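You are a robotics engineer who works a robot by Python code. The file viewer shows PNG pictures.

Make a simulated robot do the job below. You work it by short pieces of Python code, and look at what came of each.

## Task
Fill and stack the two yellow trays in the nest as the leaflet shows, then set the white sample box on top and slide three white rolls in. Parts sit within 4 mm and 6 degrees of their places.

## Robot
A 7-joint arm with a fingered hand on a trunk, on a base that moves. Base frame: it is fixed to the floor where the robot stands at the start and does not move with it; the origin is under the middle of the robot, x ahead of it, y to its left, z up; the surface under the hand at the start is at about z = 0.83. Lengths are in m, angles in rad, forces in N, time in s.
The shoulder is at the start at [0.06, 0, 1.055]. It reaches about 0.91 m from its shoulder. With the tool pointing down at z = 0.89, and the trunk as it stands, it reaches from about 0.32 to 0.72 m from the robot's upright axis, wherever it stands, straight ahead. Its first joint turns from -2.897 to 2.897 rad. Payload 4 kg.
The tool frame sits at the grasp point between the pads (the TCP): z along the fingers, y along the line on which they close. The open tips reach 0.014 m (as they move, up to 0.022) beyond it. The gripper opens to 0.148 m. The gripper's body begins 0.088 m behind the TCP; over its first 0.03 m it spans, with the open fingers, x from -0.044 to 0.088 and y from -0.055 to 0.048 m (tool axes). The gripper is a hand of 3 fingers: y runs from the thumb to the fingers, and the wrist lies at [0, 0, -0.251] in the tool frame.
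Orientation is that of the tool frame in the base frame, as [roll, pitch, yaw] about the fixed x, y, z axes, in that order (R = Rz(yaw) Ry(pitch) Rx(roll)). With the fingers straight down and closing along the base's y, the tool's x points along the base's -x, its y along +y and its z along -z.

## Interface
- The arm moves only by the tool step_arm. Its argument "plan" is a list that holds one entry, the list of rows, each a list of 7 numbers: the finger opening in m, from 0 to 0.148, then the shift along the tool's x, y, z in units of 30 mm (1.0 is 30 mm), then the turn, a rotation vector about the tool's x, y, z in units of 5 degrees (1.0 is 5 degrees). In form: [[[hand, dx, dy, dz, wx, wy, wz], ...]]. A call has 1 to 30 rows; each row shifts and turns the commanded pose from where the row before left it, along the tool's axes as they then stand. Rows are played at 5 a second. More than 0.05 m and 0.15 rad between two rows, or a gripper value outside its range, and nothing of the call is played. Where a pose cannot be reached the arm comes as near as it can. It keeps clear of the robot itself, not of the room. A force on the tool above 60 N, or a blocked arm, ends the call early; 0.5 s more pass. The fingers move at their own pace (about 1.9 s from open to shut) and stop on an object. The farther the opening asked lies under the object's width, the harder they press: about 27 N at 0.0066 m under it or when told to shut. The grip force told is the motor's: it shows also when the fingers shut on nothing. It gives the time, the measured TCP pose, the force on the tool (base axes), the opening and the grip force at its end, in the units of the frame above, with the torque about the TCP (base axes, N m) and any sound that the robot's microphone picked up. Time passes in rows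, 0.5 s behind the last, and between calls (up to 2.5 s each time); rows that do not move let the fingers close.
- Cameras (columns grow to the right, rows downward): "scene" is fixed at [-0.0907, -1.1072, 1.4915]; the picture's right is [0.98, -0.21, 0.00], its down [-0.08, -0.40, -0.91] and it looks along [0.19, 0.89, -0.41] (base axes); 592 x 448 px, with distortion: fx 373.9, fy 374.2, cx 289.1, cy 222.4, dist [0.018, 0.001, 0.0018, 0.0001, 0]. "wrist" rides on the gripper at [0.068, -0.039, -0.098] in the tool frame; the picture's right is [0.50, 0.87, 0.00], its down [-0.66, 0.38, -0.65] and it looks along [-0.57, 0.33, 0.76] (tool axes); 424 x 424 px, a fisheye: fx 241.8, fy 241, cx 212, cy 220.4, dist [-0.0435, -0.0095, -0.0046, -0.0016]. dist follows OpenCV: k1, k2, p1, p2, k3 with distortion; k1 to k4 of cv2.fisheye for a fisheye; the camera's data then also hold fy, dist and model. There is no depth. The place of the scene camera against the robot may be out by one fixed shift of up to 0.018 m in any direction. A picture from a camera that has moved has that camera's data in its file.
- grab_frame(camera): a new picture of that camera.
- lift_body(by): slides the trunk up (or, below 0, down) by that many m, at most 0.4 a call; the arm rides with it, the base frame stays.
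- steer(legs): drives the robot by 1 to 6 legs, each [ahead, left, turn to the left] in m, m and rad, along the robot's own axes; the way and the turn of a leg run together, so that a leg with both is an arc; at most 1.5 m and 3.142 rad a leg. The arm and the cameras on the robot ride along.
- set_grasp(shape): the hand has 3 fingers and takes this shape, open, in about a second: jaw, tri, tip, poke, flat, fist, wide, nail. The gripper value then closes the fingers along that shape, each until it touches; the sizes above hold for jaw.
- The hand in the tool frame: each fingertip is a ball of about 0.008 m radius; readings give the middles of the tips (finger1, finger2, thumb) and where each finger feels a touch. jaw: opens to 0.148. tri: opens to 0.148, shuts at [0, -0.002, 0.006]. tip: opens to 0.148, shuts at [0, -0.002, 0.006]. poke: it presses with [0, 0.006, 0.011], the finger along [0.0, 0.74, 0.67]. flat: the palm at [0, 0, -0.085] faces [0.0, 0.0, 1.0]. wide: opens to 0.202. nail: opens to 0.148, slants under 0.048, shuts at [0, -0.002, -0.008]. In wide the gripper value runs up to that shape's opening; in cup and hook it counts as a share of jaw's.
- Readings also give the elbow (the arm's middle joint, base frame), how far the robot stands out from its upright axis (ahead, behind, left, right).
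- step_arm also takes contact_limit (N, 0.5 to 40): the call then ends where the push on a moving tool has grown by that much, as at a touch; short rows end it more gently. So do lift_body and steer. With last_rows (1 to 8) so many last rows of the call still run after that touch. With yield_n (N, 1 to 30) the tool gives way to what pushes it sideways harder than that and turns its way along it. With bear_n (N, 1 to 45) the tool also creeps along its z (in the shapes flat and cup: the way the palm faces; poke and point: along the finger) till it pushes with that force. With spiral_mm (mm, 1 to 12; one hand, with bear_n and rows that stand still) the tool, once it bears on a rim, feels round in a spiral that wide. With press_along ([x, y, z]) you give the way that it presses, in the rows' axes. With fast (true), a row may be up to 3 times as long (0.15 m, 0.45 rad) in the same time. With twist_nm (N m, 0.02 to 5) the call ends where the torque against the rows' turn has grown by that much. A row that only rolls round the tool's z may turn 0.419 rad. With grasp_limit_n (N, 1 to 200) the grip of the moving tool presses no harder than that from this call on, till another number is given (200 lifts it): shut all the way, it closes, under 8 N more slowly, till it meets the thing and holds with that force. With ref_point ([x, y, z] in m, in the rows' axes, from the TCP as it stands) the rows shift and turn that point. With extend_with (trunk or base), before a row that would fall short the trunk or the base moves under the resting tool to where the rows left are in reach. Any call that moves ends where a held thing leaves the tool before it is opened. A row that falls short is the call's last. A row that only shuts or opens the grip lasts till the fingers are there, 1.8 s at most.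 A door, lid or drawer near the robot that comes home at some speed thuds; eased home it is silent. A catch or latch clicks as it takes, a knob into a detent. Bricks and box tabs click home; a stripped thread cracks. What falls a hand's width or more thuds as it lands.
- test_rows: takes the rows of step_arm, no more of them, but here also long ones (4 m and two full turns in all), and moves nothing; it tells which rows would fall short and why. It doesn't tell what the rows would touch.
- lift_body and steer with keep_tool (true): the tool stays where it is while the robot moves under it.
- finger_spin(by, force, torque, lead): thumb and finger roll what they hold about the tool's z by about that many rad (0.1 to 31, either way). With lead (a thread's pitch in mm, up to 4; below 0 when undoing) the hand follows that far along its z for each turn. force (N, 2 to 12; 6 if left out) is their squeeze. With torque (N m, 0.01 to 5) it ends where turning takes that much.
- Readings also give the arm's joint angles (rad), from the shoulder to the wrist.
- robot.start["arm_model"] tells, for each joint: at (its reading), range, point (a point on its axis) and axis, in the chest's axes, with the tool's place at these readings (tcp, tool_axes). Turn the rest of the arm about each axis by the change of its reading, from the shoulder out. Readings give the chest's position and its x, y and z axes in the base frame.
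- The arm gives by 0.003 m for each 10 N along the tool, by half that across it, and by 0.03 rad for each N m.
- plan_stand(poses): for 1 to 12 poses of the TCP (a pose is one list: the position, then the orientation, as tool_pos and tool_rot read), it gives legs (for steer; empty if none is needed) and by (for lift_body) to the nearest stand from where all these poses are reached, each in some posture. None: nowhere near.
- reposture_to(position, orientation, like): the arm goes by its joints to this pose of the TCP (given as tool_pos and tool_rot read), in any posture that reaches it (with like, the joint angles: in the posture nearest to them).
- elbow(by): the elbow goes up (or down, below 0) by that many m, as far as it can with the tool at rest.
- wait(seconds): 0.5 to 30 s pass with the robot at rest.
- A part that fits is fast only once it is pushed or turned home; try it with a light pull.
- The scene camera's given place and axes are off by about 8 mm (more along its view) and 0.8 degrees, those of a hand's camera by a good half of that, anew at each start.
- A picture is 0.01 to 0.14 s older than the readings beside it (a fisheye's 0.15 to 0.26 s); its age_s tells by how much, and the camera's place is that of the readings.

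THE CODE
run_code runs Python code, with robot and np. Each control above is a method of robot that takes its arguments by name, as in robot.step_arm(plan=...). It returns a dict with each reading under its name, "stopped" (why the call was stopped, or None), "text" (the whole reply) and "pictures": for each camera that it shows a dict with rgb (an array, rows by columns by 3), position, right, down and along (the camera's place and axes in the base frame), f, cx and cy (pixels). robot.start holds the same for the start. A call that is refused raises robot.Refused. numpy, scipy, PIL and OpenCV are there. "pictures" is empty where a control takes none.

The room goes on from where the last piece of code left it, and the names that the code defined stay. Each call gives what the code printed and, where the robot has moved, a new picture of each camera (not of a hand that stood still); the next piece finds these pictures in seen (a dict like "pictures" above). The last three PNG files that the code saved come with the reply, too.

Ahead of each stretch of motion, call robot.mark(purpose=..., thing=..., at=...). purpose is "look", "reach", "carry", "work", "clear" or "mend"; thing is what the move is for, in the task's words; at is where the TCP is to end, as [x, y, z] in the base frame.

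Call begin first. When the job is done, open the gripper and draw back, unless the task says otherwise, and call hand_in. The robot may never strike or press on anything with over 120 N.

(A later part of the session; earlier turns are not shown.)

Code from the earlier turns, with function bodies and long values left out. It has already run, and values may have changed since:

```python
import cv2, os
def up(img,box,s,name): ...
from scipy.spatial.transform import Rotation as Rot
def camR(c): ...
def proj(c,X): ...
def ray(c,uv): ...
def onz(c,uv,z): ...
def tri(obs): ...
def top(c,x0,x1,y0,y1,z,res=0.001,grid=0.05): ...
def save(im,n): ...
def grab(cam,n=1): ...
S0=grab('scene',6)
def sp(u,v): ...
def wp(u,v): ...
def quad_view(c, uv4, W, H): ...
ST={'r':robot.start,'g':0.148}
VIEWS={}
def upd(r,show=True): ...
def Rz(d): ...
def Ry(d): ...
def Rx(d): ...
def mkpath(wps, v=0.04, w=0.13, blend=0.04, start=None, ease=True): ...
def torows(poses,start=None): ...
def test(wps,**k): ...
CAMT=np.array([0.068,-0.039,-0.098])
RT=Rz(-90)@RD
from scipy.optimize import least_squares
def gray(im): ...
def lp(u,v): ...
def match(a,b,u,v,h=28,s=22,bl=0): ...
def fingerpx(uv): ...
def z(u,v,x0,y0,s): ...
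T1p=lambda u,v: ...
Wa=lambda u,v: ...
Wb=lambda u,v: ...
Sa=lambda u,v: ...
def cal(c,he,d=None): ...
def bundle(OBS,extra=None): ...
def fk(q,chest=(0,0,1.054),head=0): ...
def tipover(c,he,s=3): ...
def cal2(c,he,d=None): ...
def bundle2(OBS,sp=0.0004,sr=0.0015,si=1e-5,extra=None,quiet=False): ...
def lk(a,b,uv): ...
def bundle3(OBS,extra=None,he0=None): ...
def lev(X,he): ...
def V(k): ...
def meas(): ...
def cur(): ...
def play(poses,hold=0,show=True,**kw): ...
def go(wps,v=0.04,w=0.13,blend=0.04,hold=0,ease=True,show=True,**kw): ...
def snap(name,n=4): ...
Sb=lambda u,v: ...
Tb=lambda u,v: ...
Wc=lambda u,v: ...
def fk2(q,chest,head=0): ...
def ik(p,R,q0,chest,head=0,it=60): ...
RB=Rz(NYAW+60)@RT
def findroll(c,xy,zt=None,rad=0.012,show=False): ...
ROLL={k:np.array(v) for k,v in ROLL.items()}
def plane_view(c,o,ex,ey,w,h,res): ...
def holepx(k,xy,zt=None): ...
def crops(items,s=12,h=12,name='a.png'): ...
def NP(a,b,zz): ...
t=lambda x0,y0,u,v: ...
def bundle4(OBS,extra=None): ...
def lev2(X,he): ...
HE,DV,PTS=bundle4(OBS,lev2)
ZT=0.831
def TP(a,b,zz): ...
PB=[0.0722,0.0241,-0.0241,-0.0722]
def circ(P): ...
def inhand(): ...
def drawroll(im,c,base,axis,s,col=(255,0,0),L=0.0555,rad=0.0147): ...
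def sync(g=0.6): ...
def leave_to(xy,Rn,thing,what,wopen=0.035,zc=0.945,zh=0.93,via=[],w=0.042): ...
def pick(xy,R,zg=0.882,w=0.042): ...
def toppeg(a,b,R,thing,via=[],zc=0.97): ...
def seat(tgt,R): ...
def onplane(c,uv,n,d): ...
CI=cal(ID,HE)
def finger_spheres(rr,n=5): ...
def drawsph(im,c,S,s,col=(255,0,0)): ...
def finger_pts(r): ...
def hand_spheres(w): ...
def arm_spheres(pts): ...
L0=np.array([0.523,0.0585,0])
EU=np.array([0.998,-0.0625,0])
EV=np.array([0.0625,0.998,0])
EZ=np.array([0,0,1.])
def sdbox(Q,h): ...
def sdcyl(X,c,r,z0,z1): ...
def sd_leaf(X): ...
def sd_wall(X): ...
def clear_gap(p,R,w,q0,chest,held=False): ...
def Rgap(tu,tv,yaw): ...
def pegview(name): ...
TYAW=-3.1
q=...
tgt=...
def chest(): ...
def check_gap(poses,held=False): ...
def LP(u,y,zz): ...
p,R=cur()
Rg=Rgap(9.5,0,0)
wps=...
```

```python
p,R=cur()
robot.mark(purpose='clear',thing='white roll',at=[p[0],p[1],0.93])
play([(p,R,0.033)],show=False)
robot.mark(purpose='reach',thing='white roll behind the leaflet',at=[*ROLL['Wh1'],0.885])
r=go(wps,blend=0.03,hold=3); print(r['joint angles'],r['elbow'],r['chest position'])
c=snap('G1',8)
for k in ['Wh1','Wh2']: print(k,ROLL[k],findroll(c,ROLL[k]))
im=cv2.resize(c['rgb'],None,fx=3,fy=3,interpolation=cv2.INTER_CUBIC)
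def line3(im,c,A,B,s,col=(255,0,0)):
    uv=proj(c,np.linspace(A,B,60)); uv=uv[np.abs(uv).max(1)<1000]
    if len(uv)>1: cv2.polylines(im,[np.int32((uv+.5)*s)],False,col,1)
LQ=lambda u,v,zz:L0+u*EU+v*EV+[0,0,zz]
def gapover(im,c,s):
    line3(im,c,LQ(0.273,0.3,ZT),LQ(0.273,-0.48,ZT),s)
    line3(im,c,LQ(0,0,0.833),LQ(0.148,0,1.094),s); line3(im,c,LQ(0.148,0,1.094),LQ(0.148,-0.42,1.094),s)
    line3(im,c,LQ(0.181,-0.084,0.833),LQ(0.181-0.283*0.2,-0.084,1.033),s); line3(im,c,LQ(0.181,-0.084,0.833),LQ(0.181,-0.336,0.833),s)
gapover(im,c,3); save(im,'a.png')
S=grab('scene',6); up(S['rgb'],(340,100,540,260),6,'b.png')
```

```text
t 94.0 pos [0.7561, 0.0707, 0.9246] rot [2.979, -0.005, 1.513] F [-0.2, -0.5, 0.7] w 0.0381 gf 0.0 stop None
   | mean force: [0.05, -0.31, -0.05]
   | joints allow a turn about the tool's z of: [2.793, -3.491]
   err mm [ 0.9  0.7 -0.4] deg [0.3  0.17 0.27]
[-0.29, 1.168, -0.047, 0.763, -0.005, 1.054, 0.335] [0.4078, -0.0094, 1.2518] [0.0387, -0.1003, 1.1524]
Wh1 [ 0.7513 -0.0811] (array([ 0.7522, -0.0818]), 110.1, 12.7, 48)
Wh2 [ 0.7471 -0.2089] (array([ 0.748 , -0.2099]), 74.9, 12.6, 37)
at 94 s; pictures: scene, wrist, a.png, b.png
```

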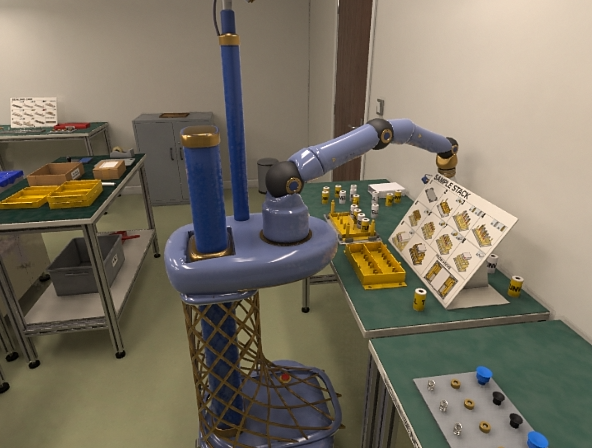

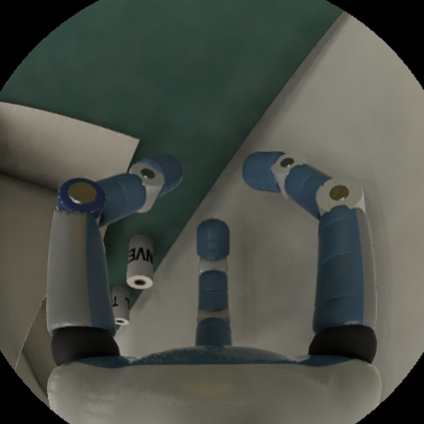

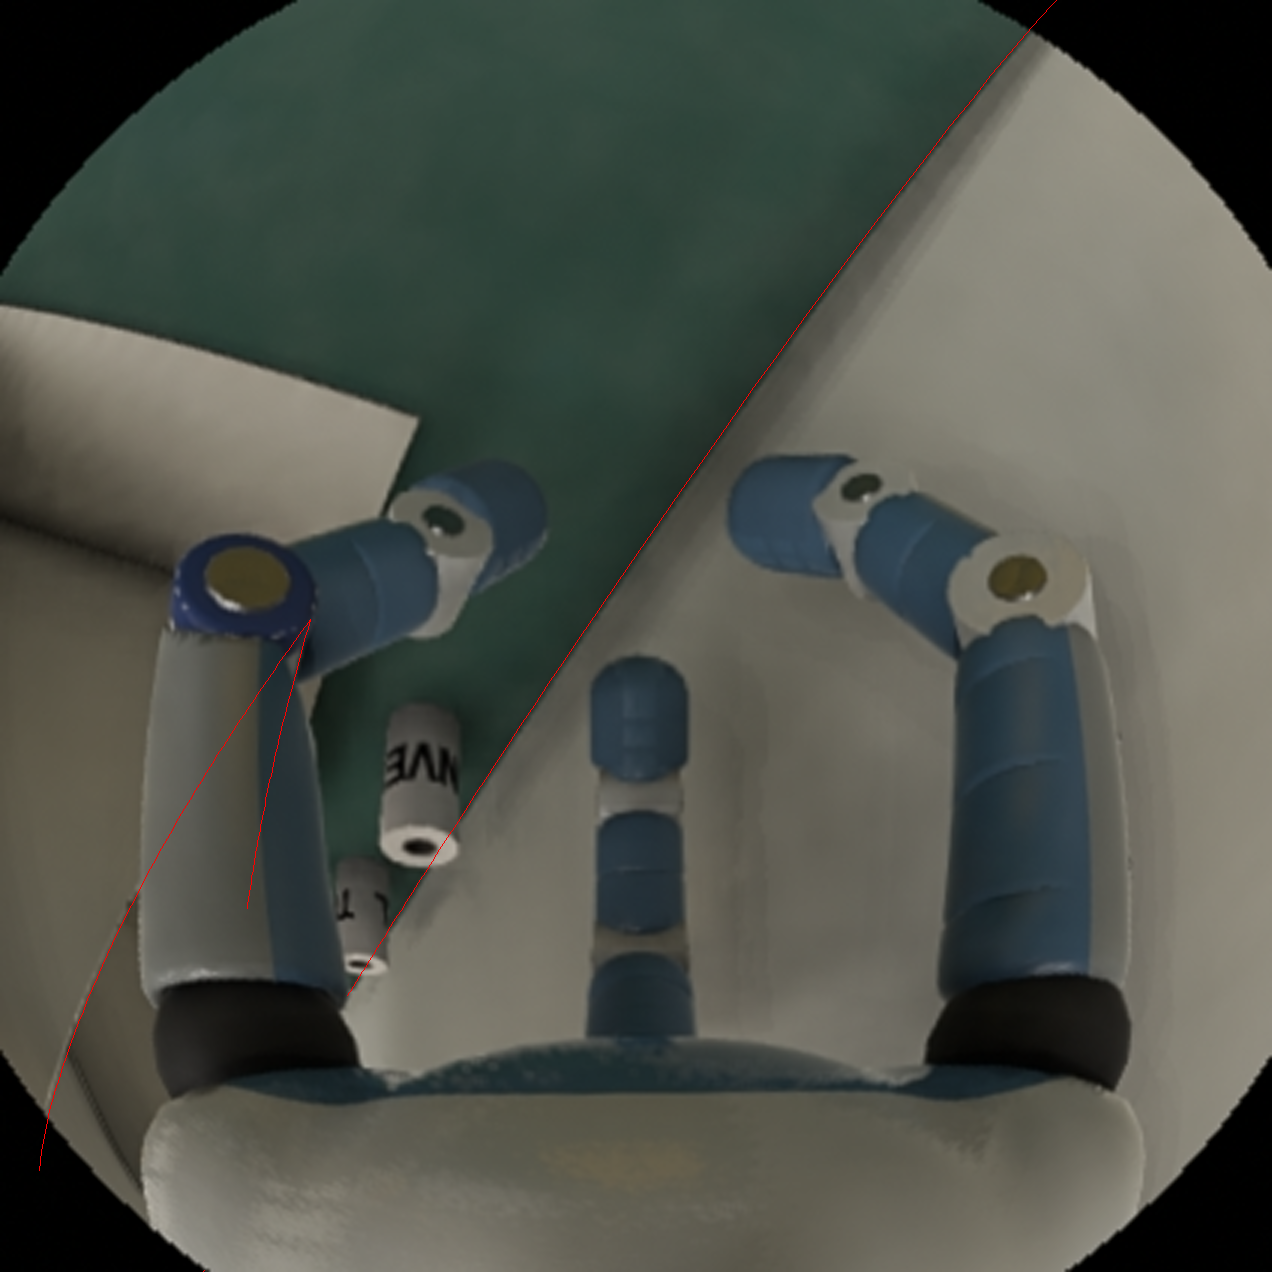

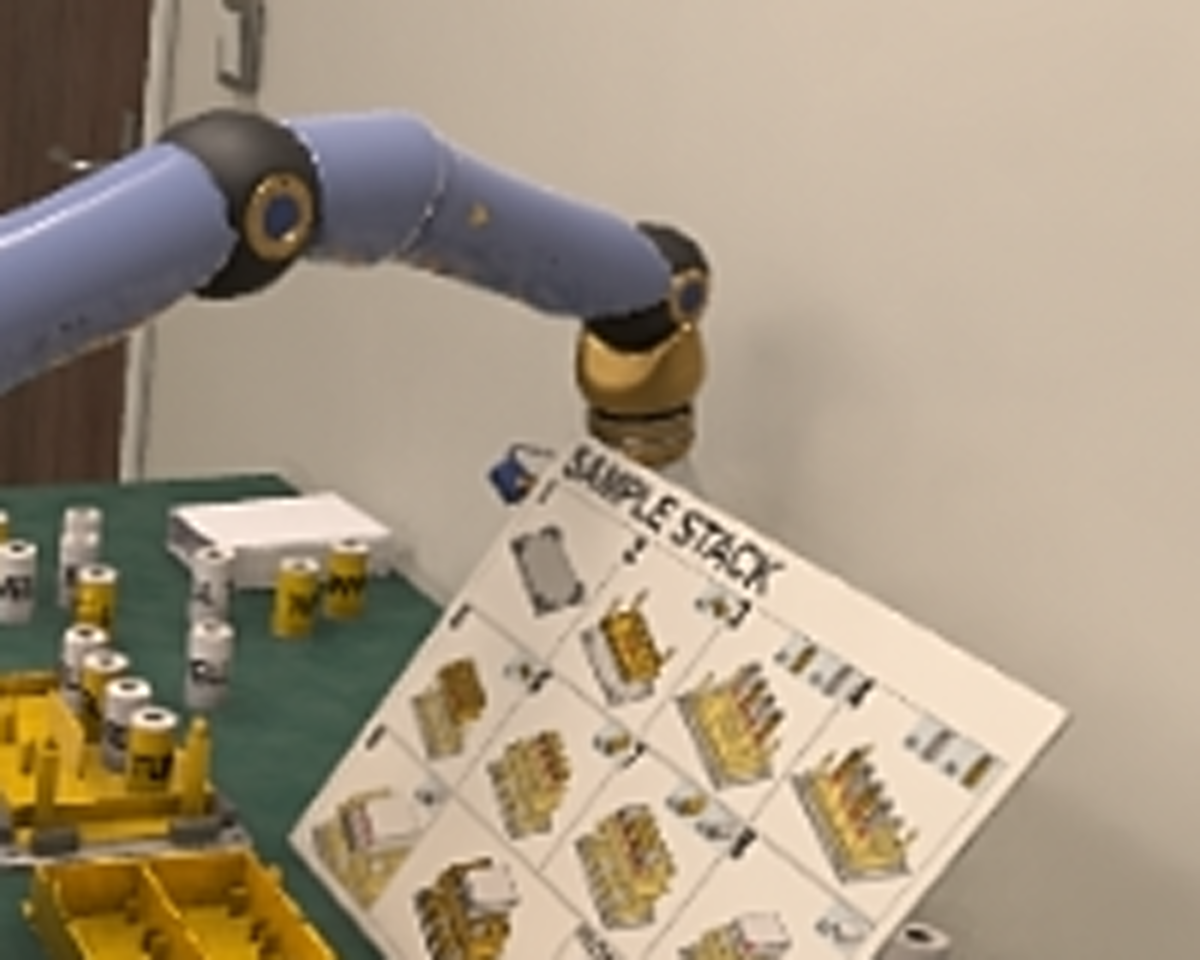

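```python
def hand_spheres(w):
    rr=[w/2+0.008]*3 if np.isscalar(w) else w
    S=[finger_spheres(rr,3)]
    a=np.linspace(0,2*np.pi,16,endpoint=False)
    for zz in (-0.098,-0.112,-0.126): S.append(np.c_[0.038*np.cos(a),0.038*np.sin(a),0*a+zz,0*a+0.01])
    S.append([[0,0,zz,rr_] for zz,rr_ in[(-0.15,0.032),(-0.17,0.032),(-0.19,0.034),(-0.205,0.038),(-0.22,0.038)]])
    S.append([[0.071,-0.041,-0.102,0.019],[0.052,-0.03,-0.105,0.01]])
    return np.vstack(S)
ROLL['Wh1']=np.array([0.7518,-0.0816]);ROLL['Wh2']=np.array([0.7476,-0.2095])
qn=np.array(ST['r']['joint angles'])
for k in ['Wh1','Wh2','Yh3']:
    for tu in (6,7,8,9,10):
        R=Rgap(tu,0,0); p=np.r_[ROLL[k],0.8785]-R@[0,0.001,0.006]
        d=clear_gap(p,R,0.037,qn,chest()); print(' ',k,tu,{a:round(float(b),4) for a,b in d.items() if a!='q'})
cs=cal(S0,HE)
for zz in (0.08,0.1,0.12): print(onz(cs,z(470,819,240,60,7),zz),onz(V('W0'),Wc(393,823),zz),onz(cs,z(515,858,240,60,7),zz))
print(onz(cs,[z(300,885,240,60,7),z(385,873,240,60,7)],0),onz(V('W0'),[Wc(385,797),Wc(500,703)],0))
```

```text
Wh1 6 {'e': 0.0, 'wall': -0.0, 'leafH': 0.0086, 'leafA': 0.0132, 'reach': 0.626}
  Wh1 7 {'e': 0.0, 'wall': 0.0019, 'leafH': 0.0076, 'leafA': 0.0111, 'reach': 0.6216}
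  Wh1 8 {'e': 0.0, 'wall': 0.0037, 'leafH': 0.0067, 'leafA': 0.0146, 'reach': 0.6172}
  Wh1 9 {'e': 0.0, 'wall': 0.0056, 'leafH': 0.0057, 'leafA': 0.0172, 'reach': 0.6128}
  Wh1 10 {'e': 0.0, 'wall': 0.0075, 'leafH': 0.0048, 'leafA': 0.0136, 'reach': 0.6084}
  Wh2 6 {'e': 0.0, 'wall': -0.0038, 'leafH': 0.0123, 'leafA': 0.0158, 'reach': 0.6306}
  Wh2 7 {'e': 0.0, 'wall': -0.0019, 'leafH': 0.0113, 'leafA': 0.0126, 'reach': 0.6262}
  Wh2 8 {'e': 0.0, 'wall': -0.0001, 'leafH': 0.0103, 'leafA': 0.0112, 'reach': 0.6218}
  Wh2 9 {'e': 0.0, 'wall': 0.0018, 'leafH': 0.0094, 'leafA': 0.0147, 'reach': 0.6175}
  Wh2 10 {'e': 0.0, 'wall': 0.0037, 'leafH': 0.0085, 'leafA': 0.0165, 'reach': 0.6131}
  Yh3 6 {'e': 0.0, 'wall': 0.0087, 'leafH': 0.0158, 'leafA': 0.0117, 'reach': 0.6448}
  Yh3 7 {'e': 0.0, 'wall': 0.0106, 'leafH': 0.0119, 'leafA': 0.0143, 'reach': 0.6406}
  Yh3 8 {'e': 0.0, 'wall': 0.0125, 'leafH': 0.0079, 'leafA': 0.0108, 'reach': 0.6364}
  Yh3 9 {'e': 0.0, 'wall': 0.0144, 'leafH': 0.004, 'leafA': 0.0072, 'reach': 0.6322}
  Yh3 10 {'e': 0.0, 'wall': 0.0162, 'leafH': 0.0001, 'leafA': 0.0078, 'reach': 0.628}
[[1.0011 3.2029 0.08  ]] [[0.9982 3.1603 0.08  ]] [[1.0222 2.9747 0.08  ]]
[[0.9856 3.1415 0.1   ]] [[0.9862 3.1054 0.1   ]] [[1.0064 2.9165 0.1   ]]
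[[0.9701 3.0801 0.12  ]] [[0.9742 3.0504 0.12  ]] [[0.9906 2.8584 0.12  ]]
[[0.685  3.1517 0.    ]
 [0.8424 3.1804 0.    ]] [[0.9964 3.1848 0.    ]
 [0.6294 3.2175 0.    ]]
at 94 s; pictures: none, as the robot has not moved
```

```python
Rg=Rgap(7,0,0)
def gappose(k,R): return np.r_[ROLL[k],0.8775]-R@[0,0.001,0.006]
pg=gappose('Wh1',Rg)
sync(0.6)
wps=[(pg+[-0.002,0,0.036],Rg,0.038)]
print(check_gap(mkpath(wps+[(pg,Rg,0.038)],v=0.025,blend=0)))
r=go(wps,v=0.025,hold=3)
c=snap('G2'); q=findroll(c,ROLL['Wh1']); print(q,findroll(c,ROLL['Wh2']))
S=grab('scene',6); up(S['rgb'],(380,130,540,260),7,'b.png')
```

```text
[[ 0.755   0.0568  0.9243  0.      0.0094  0.021   0.0381  0.6369]
 [ 0.7538  0.0321  0.9234  0.      0.0084  0.0212  0.0213  0.6316]
 [ 0.7526  0.0074  0.9225  0.      0.0074  0.0225  0.0234  0.6272]
 [ 0.7513 -0.0173  0.9216  0.      0.0064  0.014   0.0254  0.6238]
 [ 0.7501 -0.0421  0.9207  0.      0.0054  0.0144  0.0272  0.6214]
 [ 0.7488 -0.0668  0.9199  0.      0.0044  0.0148  0.029   0.6199]
 [ 0.7486 -0.0815  0.9093  0.      0.0033  0.0128  0.0246  0.6199]
 [ 0.7497 -0.0815  0.8908  0.      0.0023  0.0087  0.0146  0.621 ]
 [ 0.7501 -0.0815  0.8833  0.      0.0019  0.0071  0.0106  0.6216]]
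t 96.3 pos [0.7474, -0.0807, 0.9195] rot [3.02, 0.0, 1.506] F [-0.3, 0.2, -0.1] w 0.0381 gf 0.1 stop None
   | mean force: [0.06, 0.13, -0.11]
   | joints allow a turn about the tool's z of: [3.316, -3.491]
   err mm [-0.7  0.8  0.2] deg [ 0.    0.03 -0.13]
(array([ 0.7511, -0.0815]), 74.9, 12.9, 48) (array([ 0.7472, -0.2076]), 110.7, 12.7, 48)
at 96 s; pictures: scene, wrist, b.png
```

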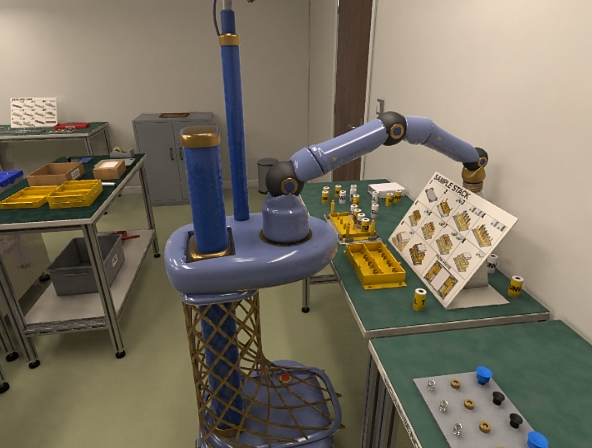

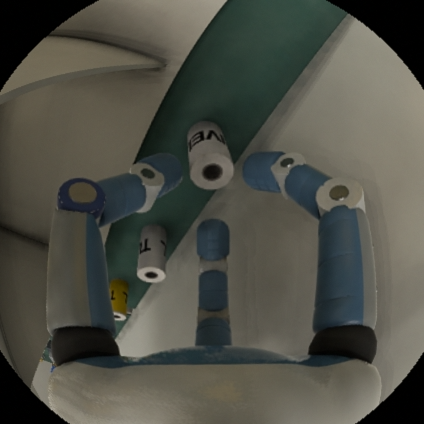

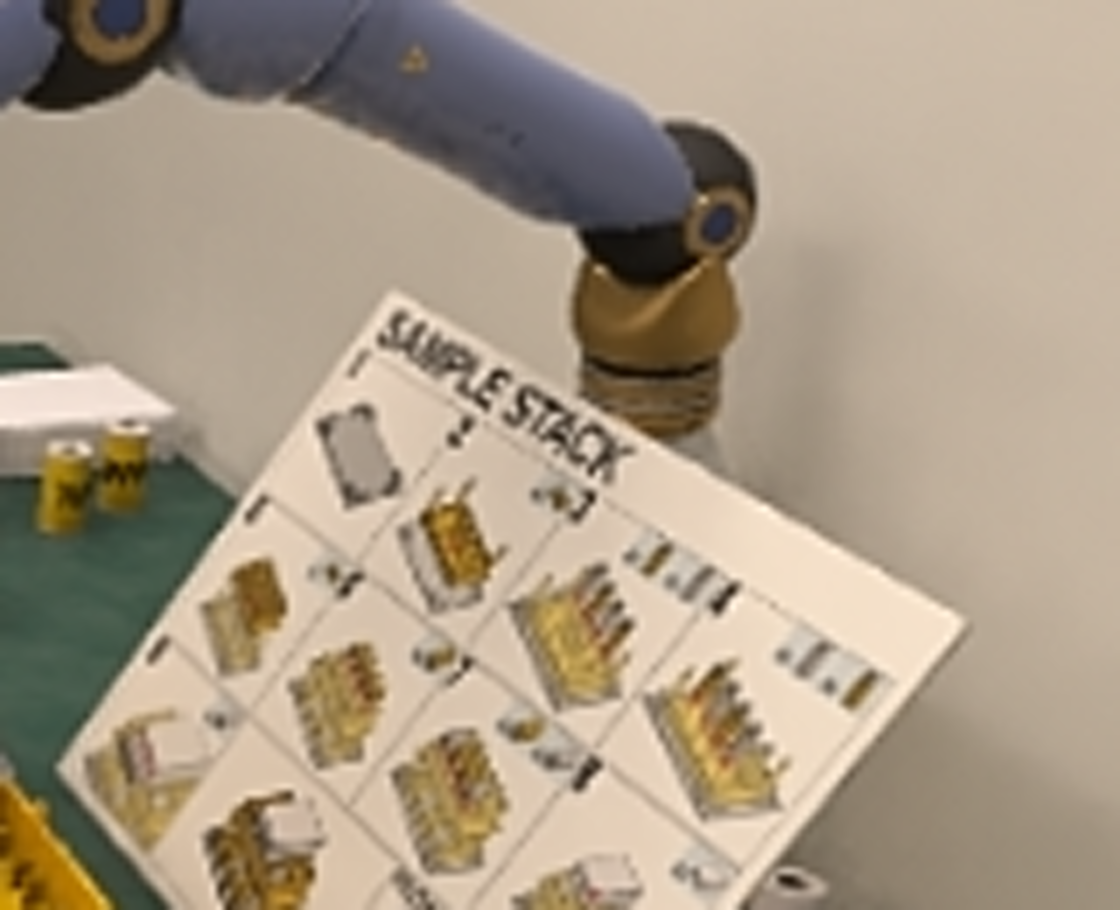

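```python
RR=0.0145; RLEN=0.055
def occl(c,X,S):
    o=c['position']; d=X-o; D=np.linalg.norm(d,axis=1); d=d/D[:,None]
    t=np.clip(d@(S[:,:3]-o).T,0,D[:,None]-0.001)
    return (np.linalg.norm(o+t[...,None]*d[:,None]-S[None,:,:3],axis=2)<S[:,3]+0.0008).any(1)
def roll_curves(o,C,a):
    a=a/np.linalg.norm(a); v=o-C; h=v@a; vp=v-h*a; dp=np.linalg.norm(vp); e1=vp/dp; e2=np.cross(a,e1)
    al=np.arccos(min(1,RR/dp)); P=[];T=[]
    def arc(s,r,t):
        P.append(C+s*a+r*(np.cos(t)[:,None]*e1+np.sin(t)[:,None]*e2)); T.append(-np.sin(t)[:,None]*e1+np.cos(t)[:,None]*e2)
    return a,h,e1,e2,al,arc,P,T
def roll_samples(o,C,a,face):
    a,h,e1,e2,al,arc,P,T=roll_curves(o,C,a)
    for sg in (1,-1):
        if face==sg:
            arc(sg*RLEN/2,RR-0.0003,np.linspace(0,2*np.pi,36,endpoint=False)); arc(sg*RLEN/2,0.0062,np.linspace(0,2*np.pi,20,endpoint=False))
        else: arc(sg*RLEN/2,RR-0.0003,np.linspace(-al,al,20))
    for t in (-al,al):
        s=np.linspace(-RLEN/2+0.002,RLEN/2-0.002,18)[:,None]
        P.append(C+s*a+RR*(np.cos(t)*e1+np.sin(t)*e2)); T.append(np.tile(a,(18,1)))
    return np.vstack(P),np.vstack(T)
def fitroll(c,C,a,S=None,extra=None,name='a.png',ws=(7,5,3,2.5,2)):
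    img=cv2.GaussianBlur(c['rgb'].astype(np.float32),None,0.5); o=c['position']
    C=np.array(C,float); a=np.array(a,float)/np.linalg.norm(a); C0,a0=C.copy(),a.copy()
    for W in ws:
        h=(o-C)@a; face=int(np.sign(h)) if abs(h)>RLEN/2+0.012 else 0
        P,T=roll_samples(o,C,a,face); uv=proj(c,P); tn=proj(c,P+1e-4*T)-uv; tn/=np.linalg.norm(tn,axis=1)[:,None]; n=np.c_[-tn[:,1],tn[:,0]]
        ok=~occl(c,P,S) if S is not None else np.ones(len(P),bool)
        s=np.arange(-W-1,W+1.01,0.25); M=(uv[:,None]+s[None,:,None]*n[:,None]).astype(np.float32)
        pr=np.log(np.clip(cv2.remap(img,M[...,0],M[...,1],cv2.INTER_CUBIC),0,255)+25)
        g=np.linalg.norm(pr[:,8:]-pr[:,:-8],axis=2); ss=s[4:-4]
        k=(g*np.exp(-0.5*(ss/W)**2)).argmax(1); gm=g[np.arange(len(k)),k]
        ok&=(gm>0.12)&(k>0)&(k<len(ss)-1); E=uv+ss[k][:,None]*n; wt=np.minimum(gm/0.4,1)
        b1=np.cross(a,[0.3,0.5,0.81]);b1/=np.linalg.norm(b1);b2=np.cross(a,b1)
        def f(x):
            Cn=C+x[:3]; an=a+x[3]*b1+x[4]*b2; an/=np.linalg.norm(an)
            e=(((proj(c,roll_samples(o,Cn,an,face)[0])-E)*n).sum(1)*wt)[ok]/0.5
            r=[e/(1+(e/1.5)**2)**.35,(Cn-C0)/0.004,(an-a0)/0.15]
            if extra: r.append(extra(Cn,an))
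            return np.concatenate(r)
        x=least_squares(f,np.zeros(5),x_scale=[.001]*3+[.03]*2).x
        C=C+x[:3]; a=a+x[3]*b1+x[4]*b2; a/=np.linalg.norm(a)
    P,T=roll_samples(o,C,a,face); uv=proj(c,P); e=((uv-E)*n).sum(1)[ok]
    im=cv2.resize(c['rgb'],None,fx=8,fy=8,interpolation=cv2.INTER_CUBIC)
    for u,k_ in zip(uv,ok): cv2.circle(im,tuple(np.int32((u+.5)*8)),2,(255,0,0) if k_ else (0,0,255),-1)
    m=np.clip(np.int32(proj(c,C)),60,364)*8
    if name: save(im[m[1]-480:m[1]+480,m[0]-480:m[0]+480],name)
    print('fit n',ok.sum(),'inl',(np.abs(e)<0.8).sum(),'med',np.median(np.abs(e)).round(2))
    return C,a
def fit_held(name,C,a,contacts=(0,1,2),**k):
    v=VIEWS[name]; c=dict(CI); c['rgb']=v['rgb']; S=finger_spheres(np.hypot(*v['tips'][:,:2].T),10)
    tp=v['tips'][list(contacts)]
    def ex_(Cn,an):
        d=tp-Cn; return (np.linalg.norm(d-np.outer(d@an,an),axis=1)-0.0197)/0.001
    return fitroll(c,C,a,S,ex_ if len(contacts) else None,**k)
print(fit_held('P3',[0.001,0.001,0.023],[0,0,-1.],name='b.png'))
ROLL['Wh1']=q[0]; pg=gappose('Wh1',Rg); sync(0.7)
r=go([(pg,Rg,None)],v=0.005,ease=False,contact_limit=4)
if not r['stopped']:
    r=play([(pg,Rg,0.0)],hold=2,grasp_limit_n=10); c=snap('G3'); ST['bot']=meas()[0][2]-ZT
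    p,R=meas(); print(R.T@(np.r_[ROLL['Wh1'],ZT+0.0275]-p),R.T@EZ)
    print(fit_held('G3',R.T@(np.r_[ROLL['Wh1'],ZT+0.0275]-p),R.T@EZ))
```

```text
Traceback (most recent call last):
  File "code54", line 57, in <module>
    print(fit_held('P3',[0.001,0.001,0.023],[0,0,-1.],name='b.png'))
          ~~~~~~~~^^^^^^^^^^^^^^^^^^^^^^^^^^^^^^^^^^^^^^^^^^^^^^^^^
TypeError: fit_held() got multiple values for argument 'name'
at 96 s; pictures: none, as the robot has not moved
```

```python
def fit_held(vn,C,a,contacts=(0,1,2),**k):
    v=VIEWS[vn]; c=dict(CI); c['rgb']=v['rgb']; S=finger_spheres(np.hypot(*v['tips'][:,:2].T),10)
    tp=v['tips'][list(contacts)]
    def ex_(Cn,an):
        d=tp-Cn; return (np.linalg.norm(d-np.outer(d@an,an),axis=1)-0.0197)/0.001
    return fitroll(c,C,a,S,ex_ if len(contacts) else None,**k)
print(fit_held('P3',[0.001,0.001,0.023],[0,0,-1.],name='b.png'))
ROLL['Wh1']=q[0]; pg=gappose('Wh1',Rg); sync(0.7)
r=go([(pg,Rg,None)],v=0.005,ease=False,contact_limit=4)
if not r['stopped']:
    r=play([(pg,Rg,0.0)],hold=2,grasp_limit_n=10); c=snap('G3'); ST['bot']=meas()[0][2]-ZT
    p,R=meas(); print(R.T@(np.r_[ROLL['Wh1'],ZT+0.0275]-p),R.T@EZ)
    print(fit_held('G3',R.T@(np.r_[ROLL['Wh1'],ZT+0.0275]-p),R.T@EZ))
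```

```text
fit n 91 inl 77 med 0.25
(array([0.002 , 0.0005, 0.0209]), array([ 0.0083,  0.0136, -0.9999]))
t 98.4 pos [0.7502, -0.0822, 0.8838] rot [3.02, 0.0, 1.506] F [1.2, 0.2, -0.3] w 0.0381 gf 0.1 stop None
   | joints allow a turn about the tool's z of: [3.316, -3.491]
   err mm [ 0.9 -0.8  0.5] deg [ 0.    0.03 -0.13]
t 100.0 pos [0.7503, -0.0822, 0.8834] rot [3.02, 0.0, 1.506] F [0.4, -0.7, 0.6] w 0.0249 gf 9.9 stop None
   | mean force: [-0.12, 0.16, 0.17]
   | touch: [[0.0125, 0.0084, 0.0056], [-0.0142, 0.0082, 0.005], [0.0002, -0.0121, 0.0055]]
   | joints allow a turn about the tool's z of: [3.316, -3.491]
   err mm [ 1.  -0.8  0.1] deg [ 0.    0.03 -0.13]
[ 0.0008 -0.0023  0.0248] [ 0.      0.1213 -0.9926]
fit n 91 inl 86 med 0.23
(array([-0.0006, -0.0005,  0.025 ]), array([-0.0257,  0.091 , -0.9955]))
at 100 s; pictures: scene, wrist, b.png, a.png
```

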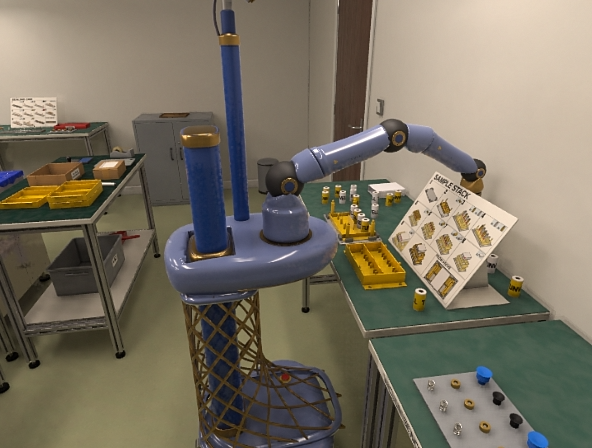

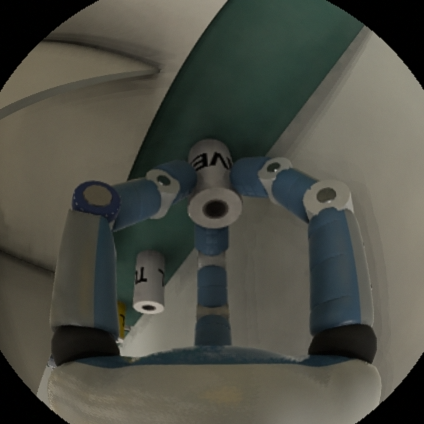

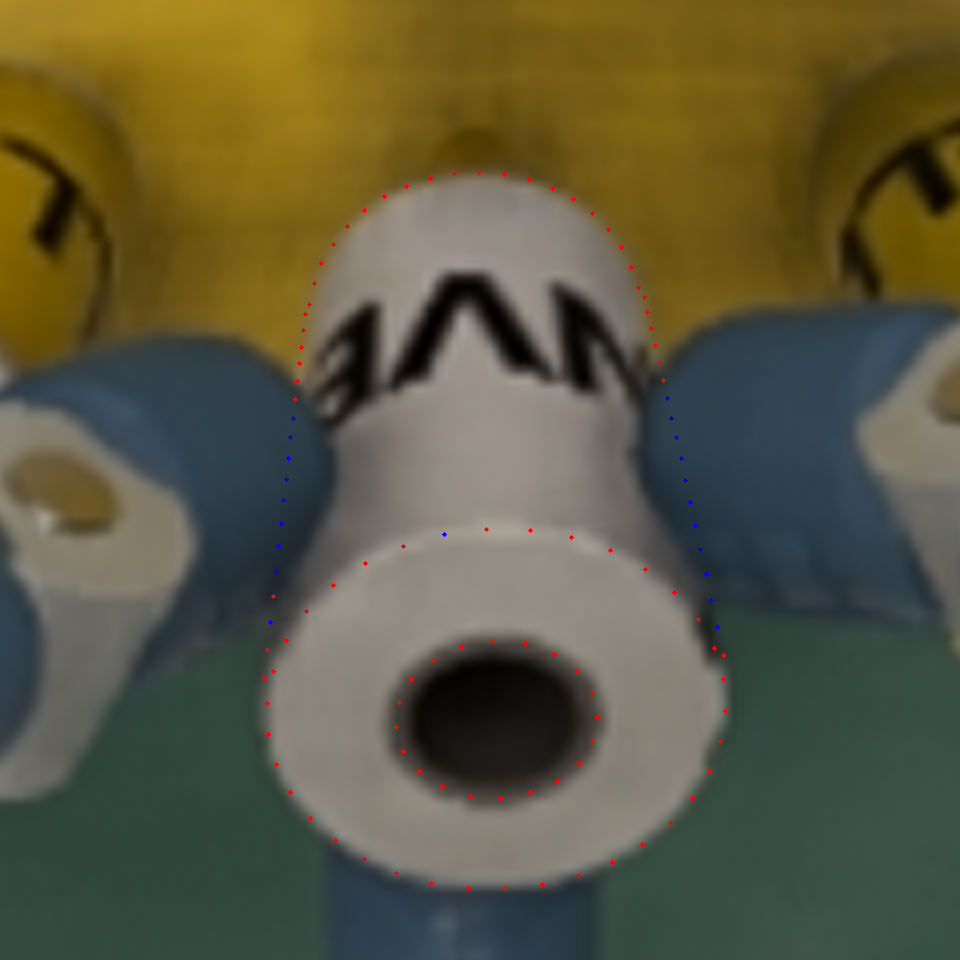

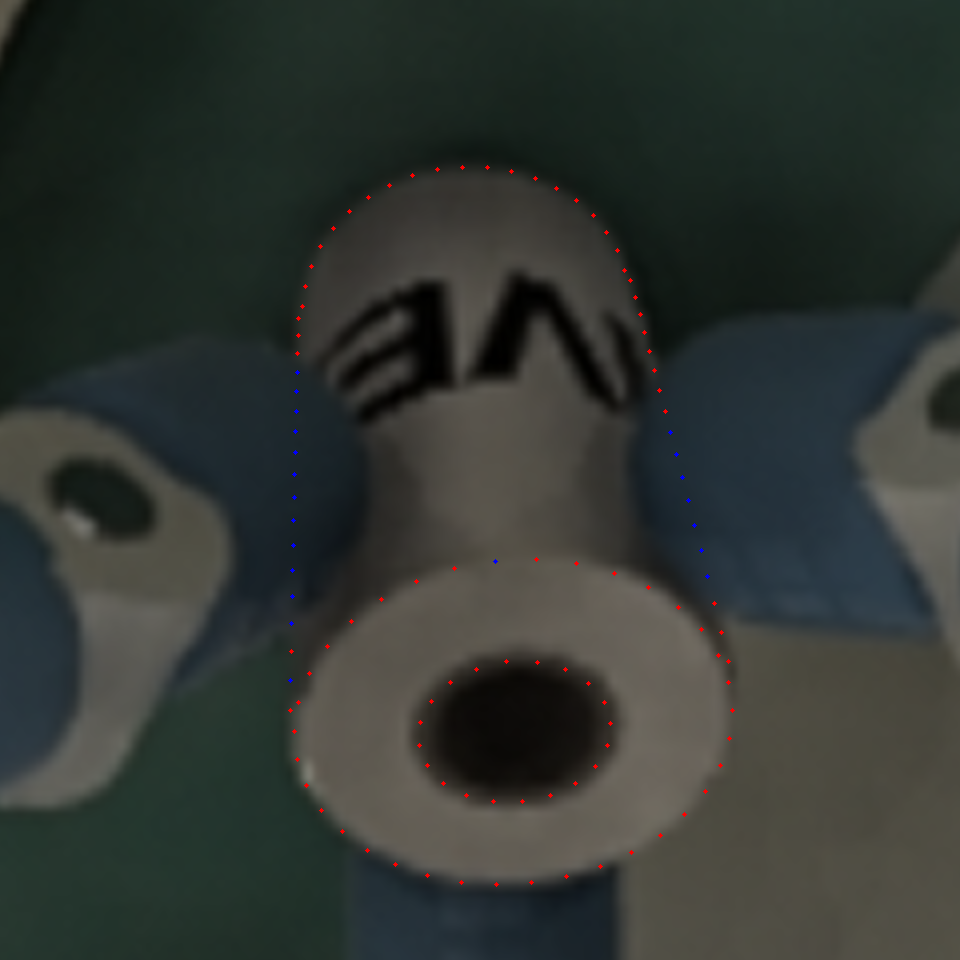

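```python
def align(R,a,tgtdir):
    v=R@a; ax=np.cross(v,tgtdir); s=np.linalg.norm(ax)
    return R if s<1e-9 else Rot.from_rotvec(ax/s*np.arctan2(s,v@tgtdir)).as_matrix()@R
def pegpose(C,a,pa,pb,Rn):
    R=align(Rn,a,EZ); return TP(pa,pb,0.839+RLEN/2)-R@C,R
RF=Rz(TYAW)@RT
HC,HA=np.array([-0.0006,-0.0005,0.025]),np.array([-0.0257,0.091,-0.9955])
def outofgap(tgt,Rp,thing):
    robot.mark(purpose='carry',thing=thing,at=tgt.tolist())
    sync(0.5); p,R=cur(); Rc=Rgap(8,0,0)
    w1=[(p+[-0.002,0,0.038],R,None),(LP(0.232,min(p[1]+0.06,0.0),0.925),Rc,None),(LP(0.231,0.075,0.93),Rc,None),(LP(0.20,0.125,0.95),Rgap(10,0,0),None),(LP(0.08,0.15,0.975),Rp,None),([tgt[0],tgt[1],0.975],Rp,None),(tgt+[0,0,0.036],Rp,None)]
    P=mkpath(w1,v=0.032,blend=0.025); d=check_gap(P,True); print(len(P),'min',d[:,3:].min(0),'max',d[:,3:].max(0))
    if d[:,3].max()<0.001 and d[:,5:7].min()>0.004: return play(P,hold=2)
tgt,Rp=pegpose(HC,HA,-0.033,PB[3],RF)
r=outofgap(tgt,Rp,'white roll')
c=snap('P5'); HC,HA=fit_held('P5',HC,HA); print(HC,HA)
tgt,Rp=pegpose(HC,HA,-0.033,PB[3],RF); print(tgt,meas()[0])
save(top(c,0.34,0.51,0.06,0.34,0.866,res=0.0002,grid=0.01),'b.png'); print([TP(-0.033,b,0.866) for b in PB])
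```

```text
22 min [0.     0.0029 0.0138 0.0198 0.3561] max [0.     0.3747 0.1496 0.2903 0.6423]
t 104.9 pos [0.3849, 0.1278, 0.9287] rot [3.052, 0.027, 1.519] F [0.2, -0.1, -0.2] w 0.0249 gf 10.5 stop None
   | mean force: [0.16, 0.33, -0.69]
   | touch: [[0.0119, 0.0082, 0.0052], [-0.0143, 0.0085, 0.0049], [0.0004, -0.0122, 0.0063]]
   | joints allow a turn about the tool's z of: [3.316, -4.887]
   err mm [-1.5 -0.2  1.3] deg [-0.07  0.09  0.2 ]
fit n 93 inl 69 med 0.27
[-0.0001  0.      0.0247] [-0.0198  0.0877 -0.9959]
[0.386  0.1274 0.8911] [0.3849 0.1278 0.9287]
[array([0.396 , 0.2709, 0.866 ]), array([0.3934, 0.2228, 0.866 ]), array([0.3907, 0.1747, 0.866 ]), array([0.3881, 0.1267, 0.866 ])]
at 105 s; pictures: scene, wrist, a.png, b.png
```

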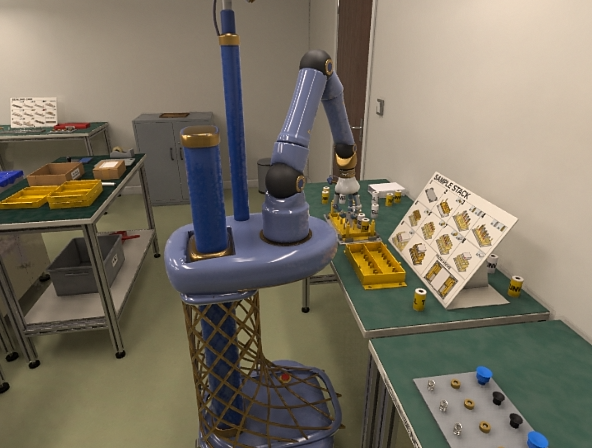

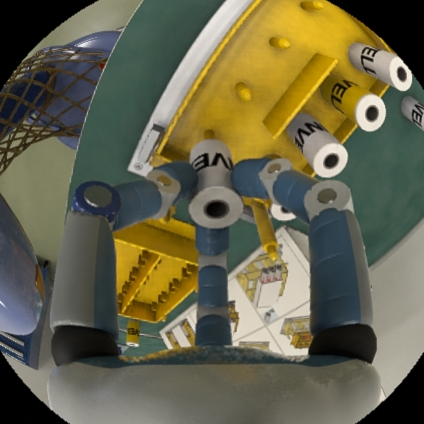

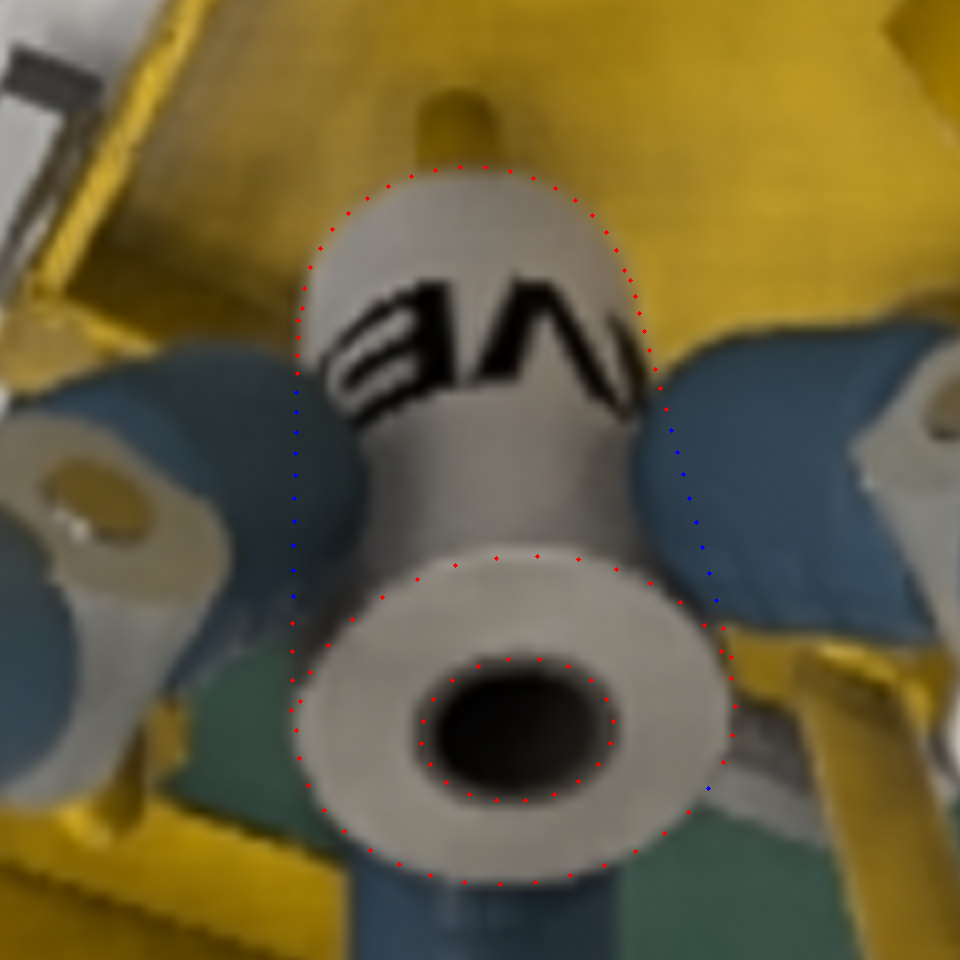

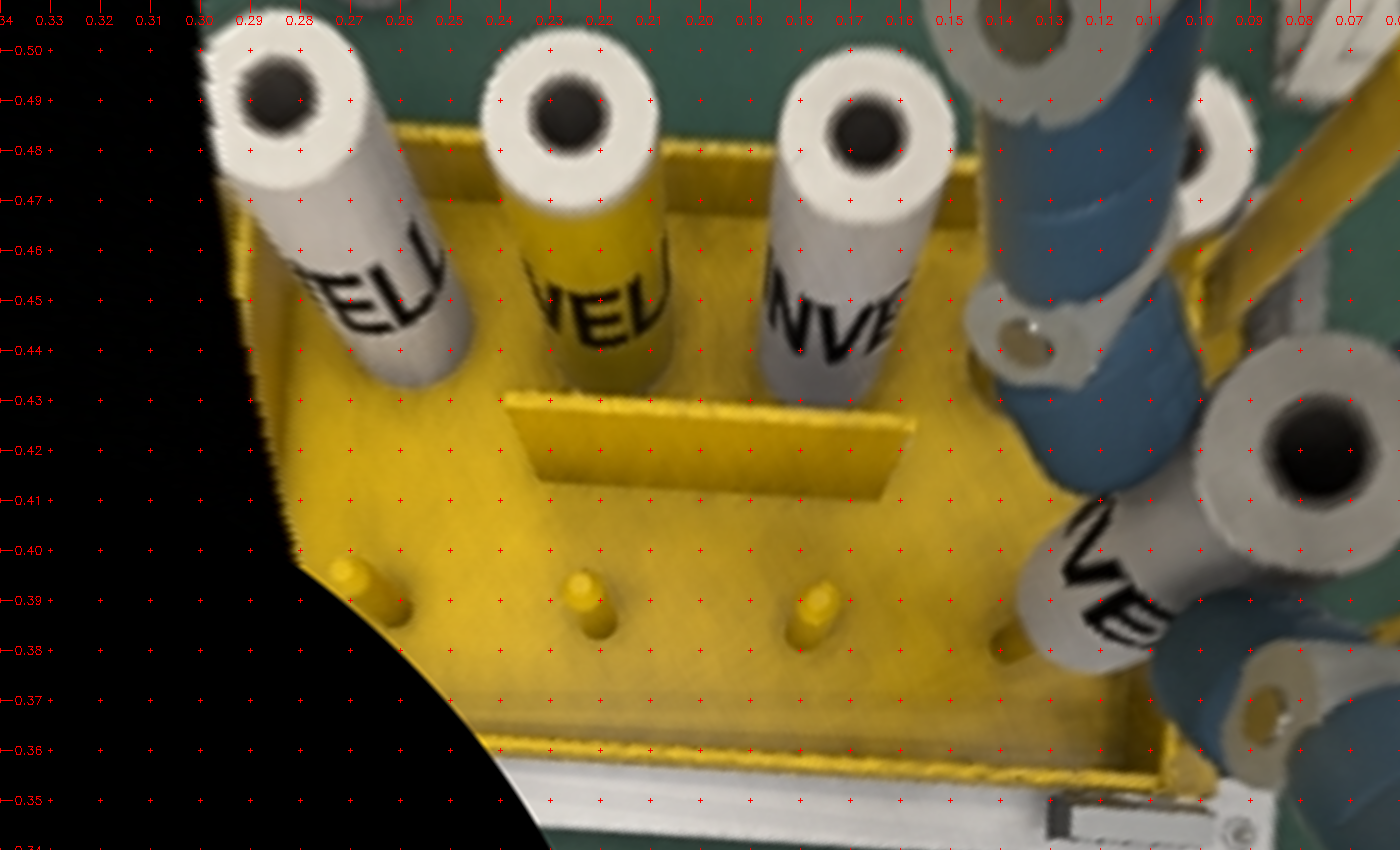

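```python
if seat(tgt,Rp):
    r=leave_to(ROLL['Yr3'],RF,'yellow roll','white roll',wopen=0.035,zc=0.95)
    c=snap('Yr3h'); q=findroll(c,ROLL['Yr3']); print(q)
    if q[3]>40 and q[1]>60 and pick(q[0],RF):
        tgt=toppeg(-0.033,PB[2],RF,'yellow roll',zc=0.975)
        if ST['r']['gripper_width']>0.02: ok=seat(tgt,RF)
```

```text
t 107.3 pos [0.3854, 0.1275, 0.893] rot [3.052, 0.019, 1.52] F [0.4, 0.3, 0.6] w 0.0241 gf 10.3 stop stopped in row 9: the force on the tool changed by as much as was asked; the commanded pose now lies on the row's line, as far along as the tool got
   | touch: [[0.0126, 0.0083, 0.0045], [-0.0129, 0.0097, 0.0041], [0.0008, -0.0121, 0.0057]]
   | joints allow a turn about the tool's z of: [3.316, -4.887]
   | stopped in row 9: the force on the tool changed by as much as was asked; the commanded pose now lies on the row's line, as far along as the tool got
   err mm [-0.6  0.1  5.9] deg [ 0.04 -0.1   0.24]
seat dz 0.0019
t 112.5 pos [0.423, -0.3358, 0.9327] rot [-3.136, 0.006, 1.517] F [0.2, 0.0, 0.1] w 0.0397 gf 0.0 stop None
   | mean force: [-0.06, 0.14, -0.25]
   | joints allow a turn about the tool's z of: [4.538, -3.316]
   err mm [-2.2  1.3  2.7] deg [-0.33  0.34  0.02]
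(array([ 0.4265, -0.3363]), 116.6, 13.1, 48)
t 115.2 pos [0.4246, -0.3378, 0.8797] rot [3.138, -0.003, 1.517] F [-0.4, -0.1, -0.2] w 0.0244 gf 10.6 stop None
   | mean force: [0.02, 0.21, 0.31]
   | touch: [[0.0132, 0.0071, 0.0053], [-0.0122, 0.0068, 0.0064], [0.0008, -0.0136, 0.0055]]
   | joints allow a turn about the tool's z of: [4.538, -3.316]
   err mm [-0.4 -1.6 -2.3] deg [ 0.16 -0.21  0.02]
held True [-0.0003  0.0008  0.    ]
t 119.4 pos [0.3939, 0.174, 0.9233] rot [-3.135, 0.003, 1.514] F [0.0, 0.1, -0.4] w 0.0244 gf 9.7 stop None
   | touch: [[0.0127, 0.0076, 0.0063], [-0.0131, 0.0071, 0.006], [-0.0003, -0.0148, 0.006]]
   | joints allow a turn about the tool's z of: [3.142, -4.712]
   err mm [ 4.  -1.   0.6] deg [-0.15  0.39 -0.15]
t 121.6 pos [0.3909, 0.1763, 0.8907] rot [-3.14, -0.003, 1.513] F [0.2, 0.0, -0.4] w 0.0245 gf 9.7 stop stopped in row 8: the force on the tool changed by as much as was asked; the commanded pose now lies on the row's line, as far along as the tool got
   | touch: [[0.0136, 0.0068, 0.0061], [-0.0129, 0.0068, 0.0057], [0.0, -0.0135, 0.0058]]
   | joints allow a turn about the tool's z of: [3.142, -4.712]
   | stopped in row 8: the force on the tool changed by as much as was asked; the commanded pose now lies on the row's line, as far along as the tool got
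   err mm [1.  1.3 7. ] deg [ 0.18  0.08 -0.21]
seat dz 0.003
at 122 s; pictures: scene, wrist
```

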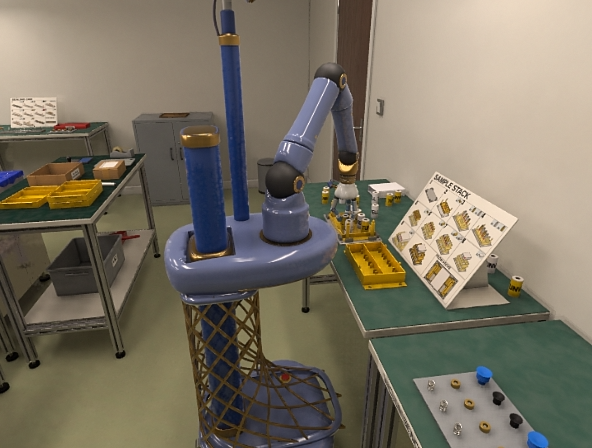

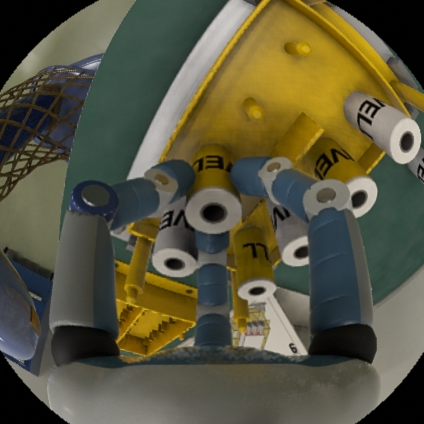

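```python
def fkr(r=None):
    r=r or ST['r']; hd=np.arctan2(r['chest axes'][0][1],r['chest axes'][0][0])
    p,R,_,_=fk2(r['joint angles'],np.array(r['chest position']),hd); return p,R
c=snap('P6'); C,a=fit_held('P6',[0,0.001,0.023],[0,0,-1.]); p,R=meas(); print(C,a,p+R@C,fkr()[0]-p,VIEWS['P6']['position']-R@CAMT-p)
S=finger_spheres(np.hypot(*VIEWS['P6']['tips'][:,:2].T),10); S=np.c_[p+S[:,:3]@R.T,S[:,3]]
for aa,b in [(-0.033,PB[3]),(0.033,PB[0]),(0.033,PB[3])]:
    print(fitroll(c,TP(aa,b,0.8665),EZ,S,lambda C,a:np.r_[a[:2]/0.005,(C[:2]-TP(aa,b,0)[:2])/0.001],name=None),TP(aa,b,0.8665))
```

```text
fit n 90 inl 71 med 0.31
[-0.0001  0.0004  0.0195] [ 0.02   -0.0093 -0.9998] [0.3912 0.1762 0.8712] [-0.0008 -0.0001 -0.0005] [-0.0009  0.0022  0.0005]
fit n 73 inl 65 med 0.26
(array([0.3881, 0.1283, 0.8701]), array([-0.0078,  0.0013,  1.    ])) [0.3881 0.1267 0.8665]
fit n 110 inl 99 med 0.25
(array([0.4598, 0.2671, 0.8708]), array([0.0104, 0.0014, 0.9999])) [0.4619 0.2673 0.8665]
fit n 102 inl 88 med 0.29
(array([0.4542, 0.1216, 0.8682]), array([0.0072, 0.009 , 0.9999])) [0.454  0.1231 0.8665]
at 122 s; pictures: a.png
```

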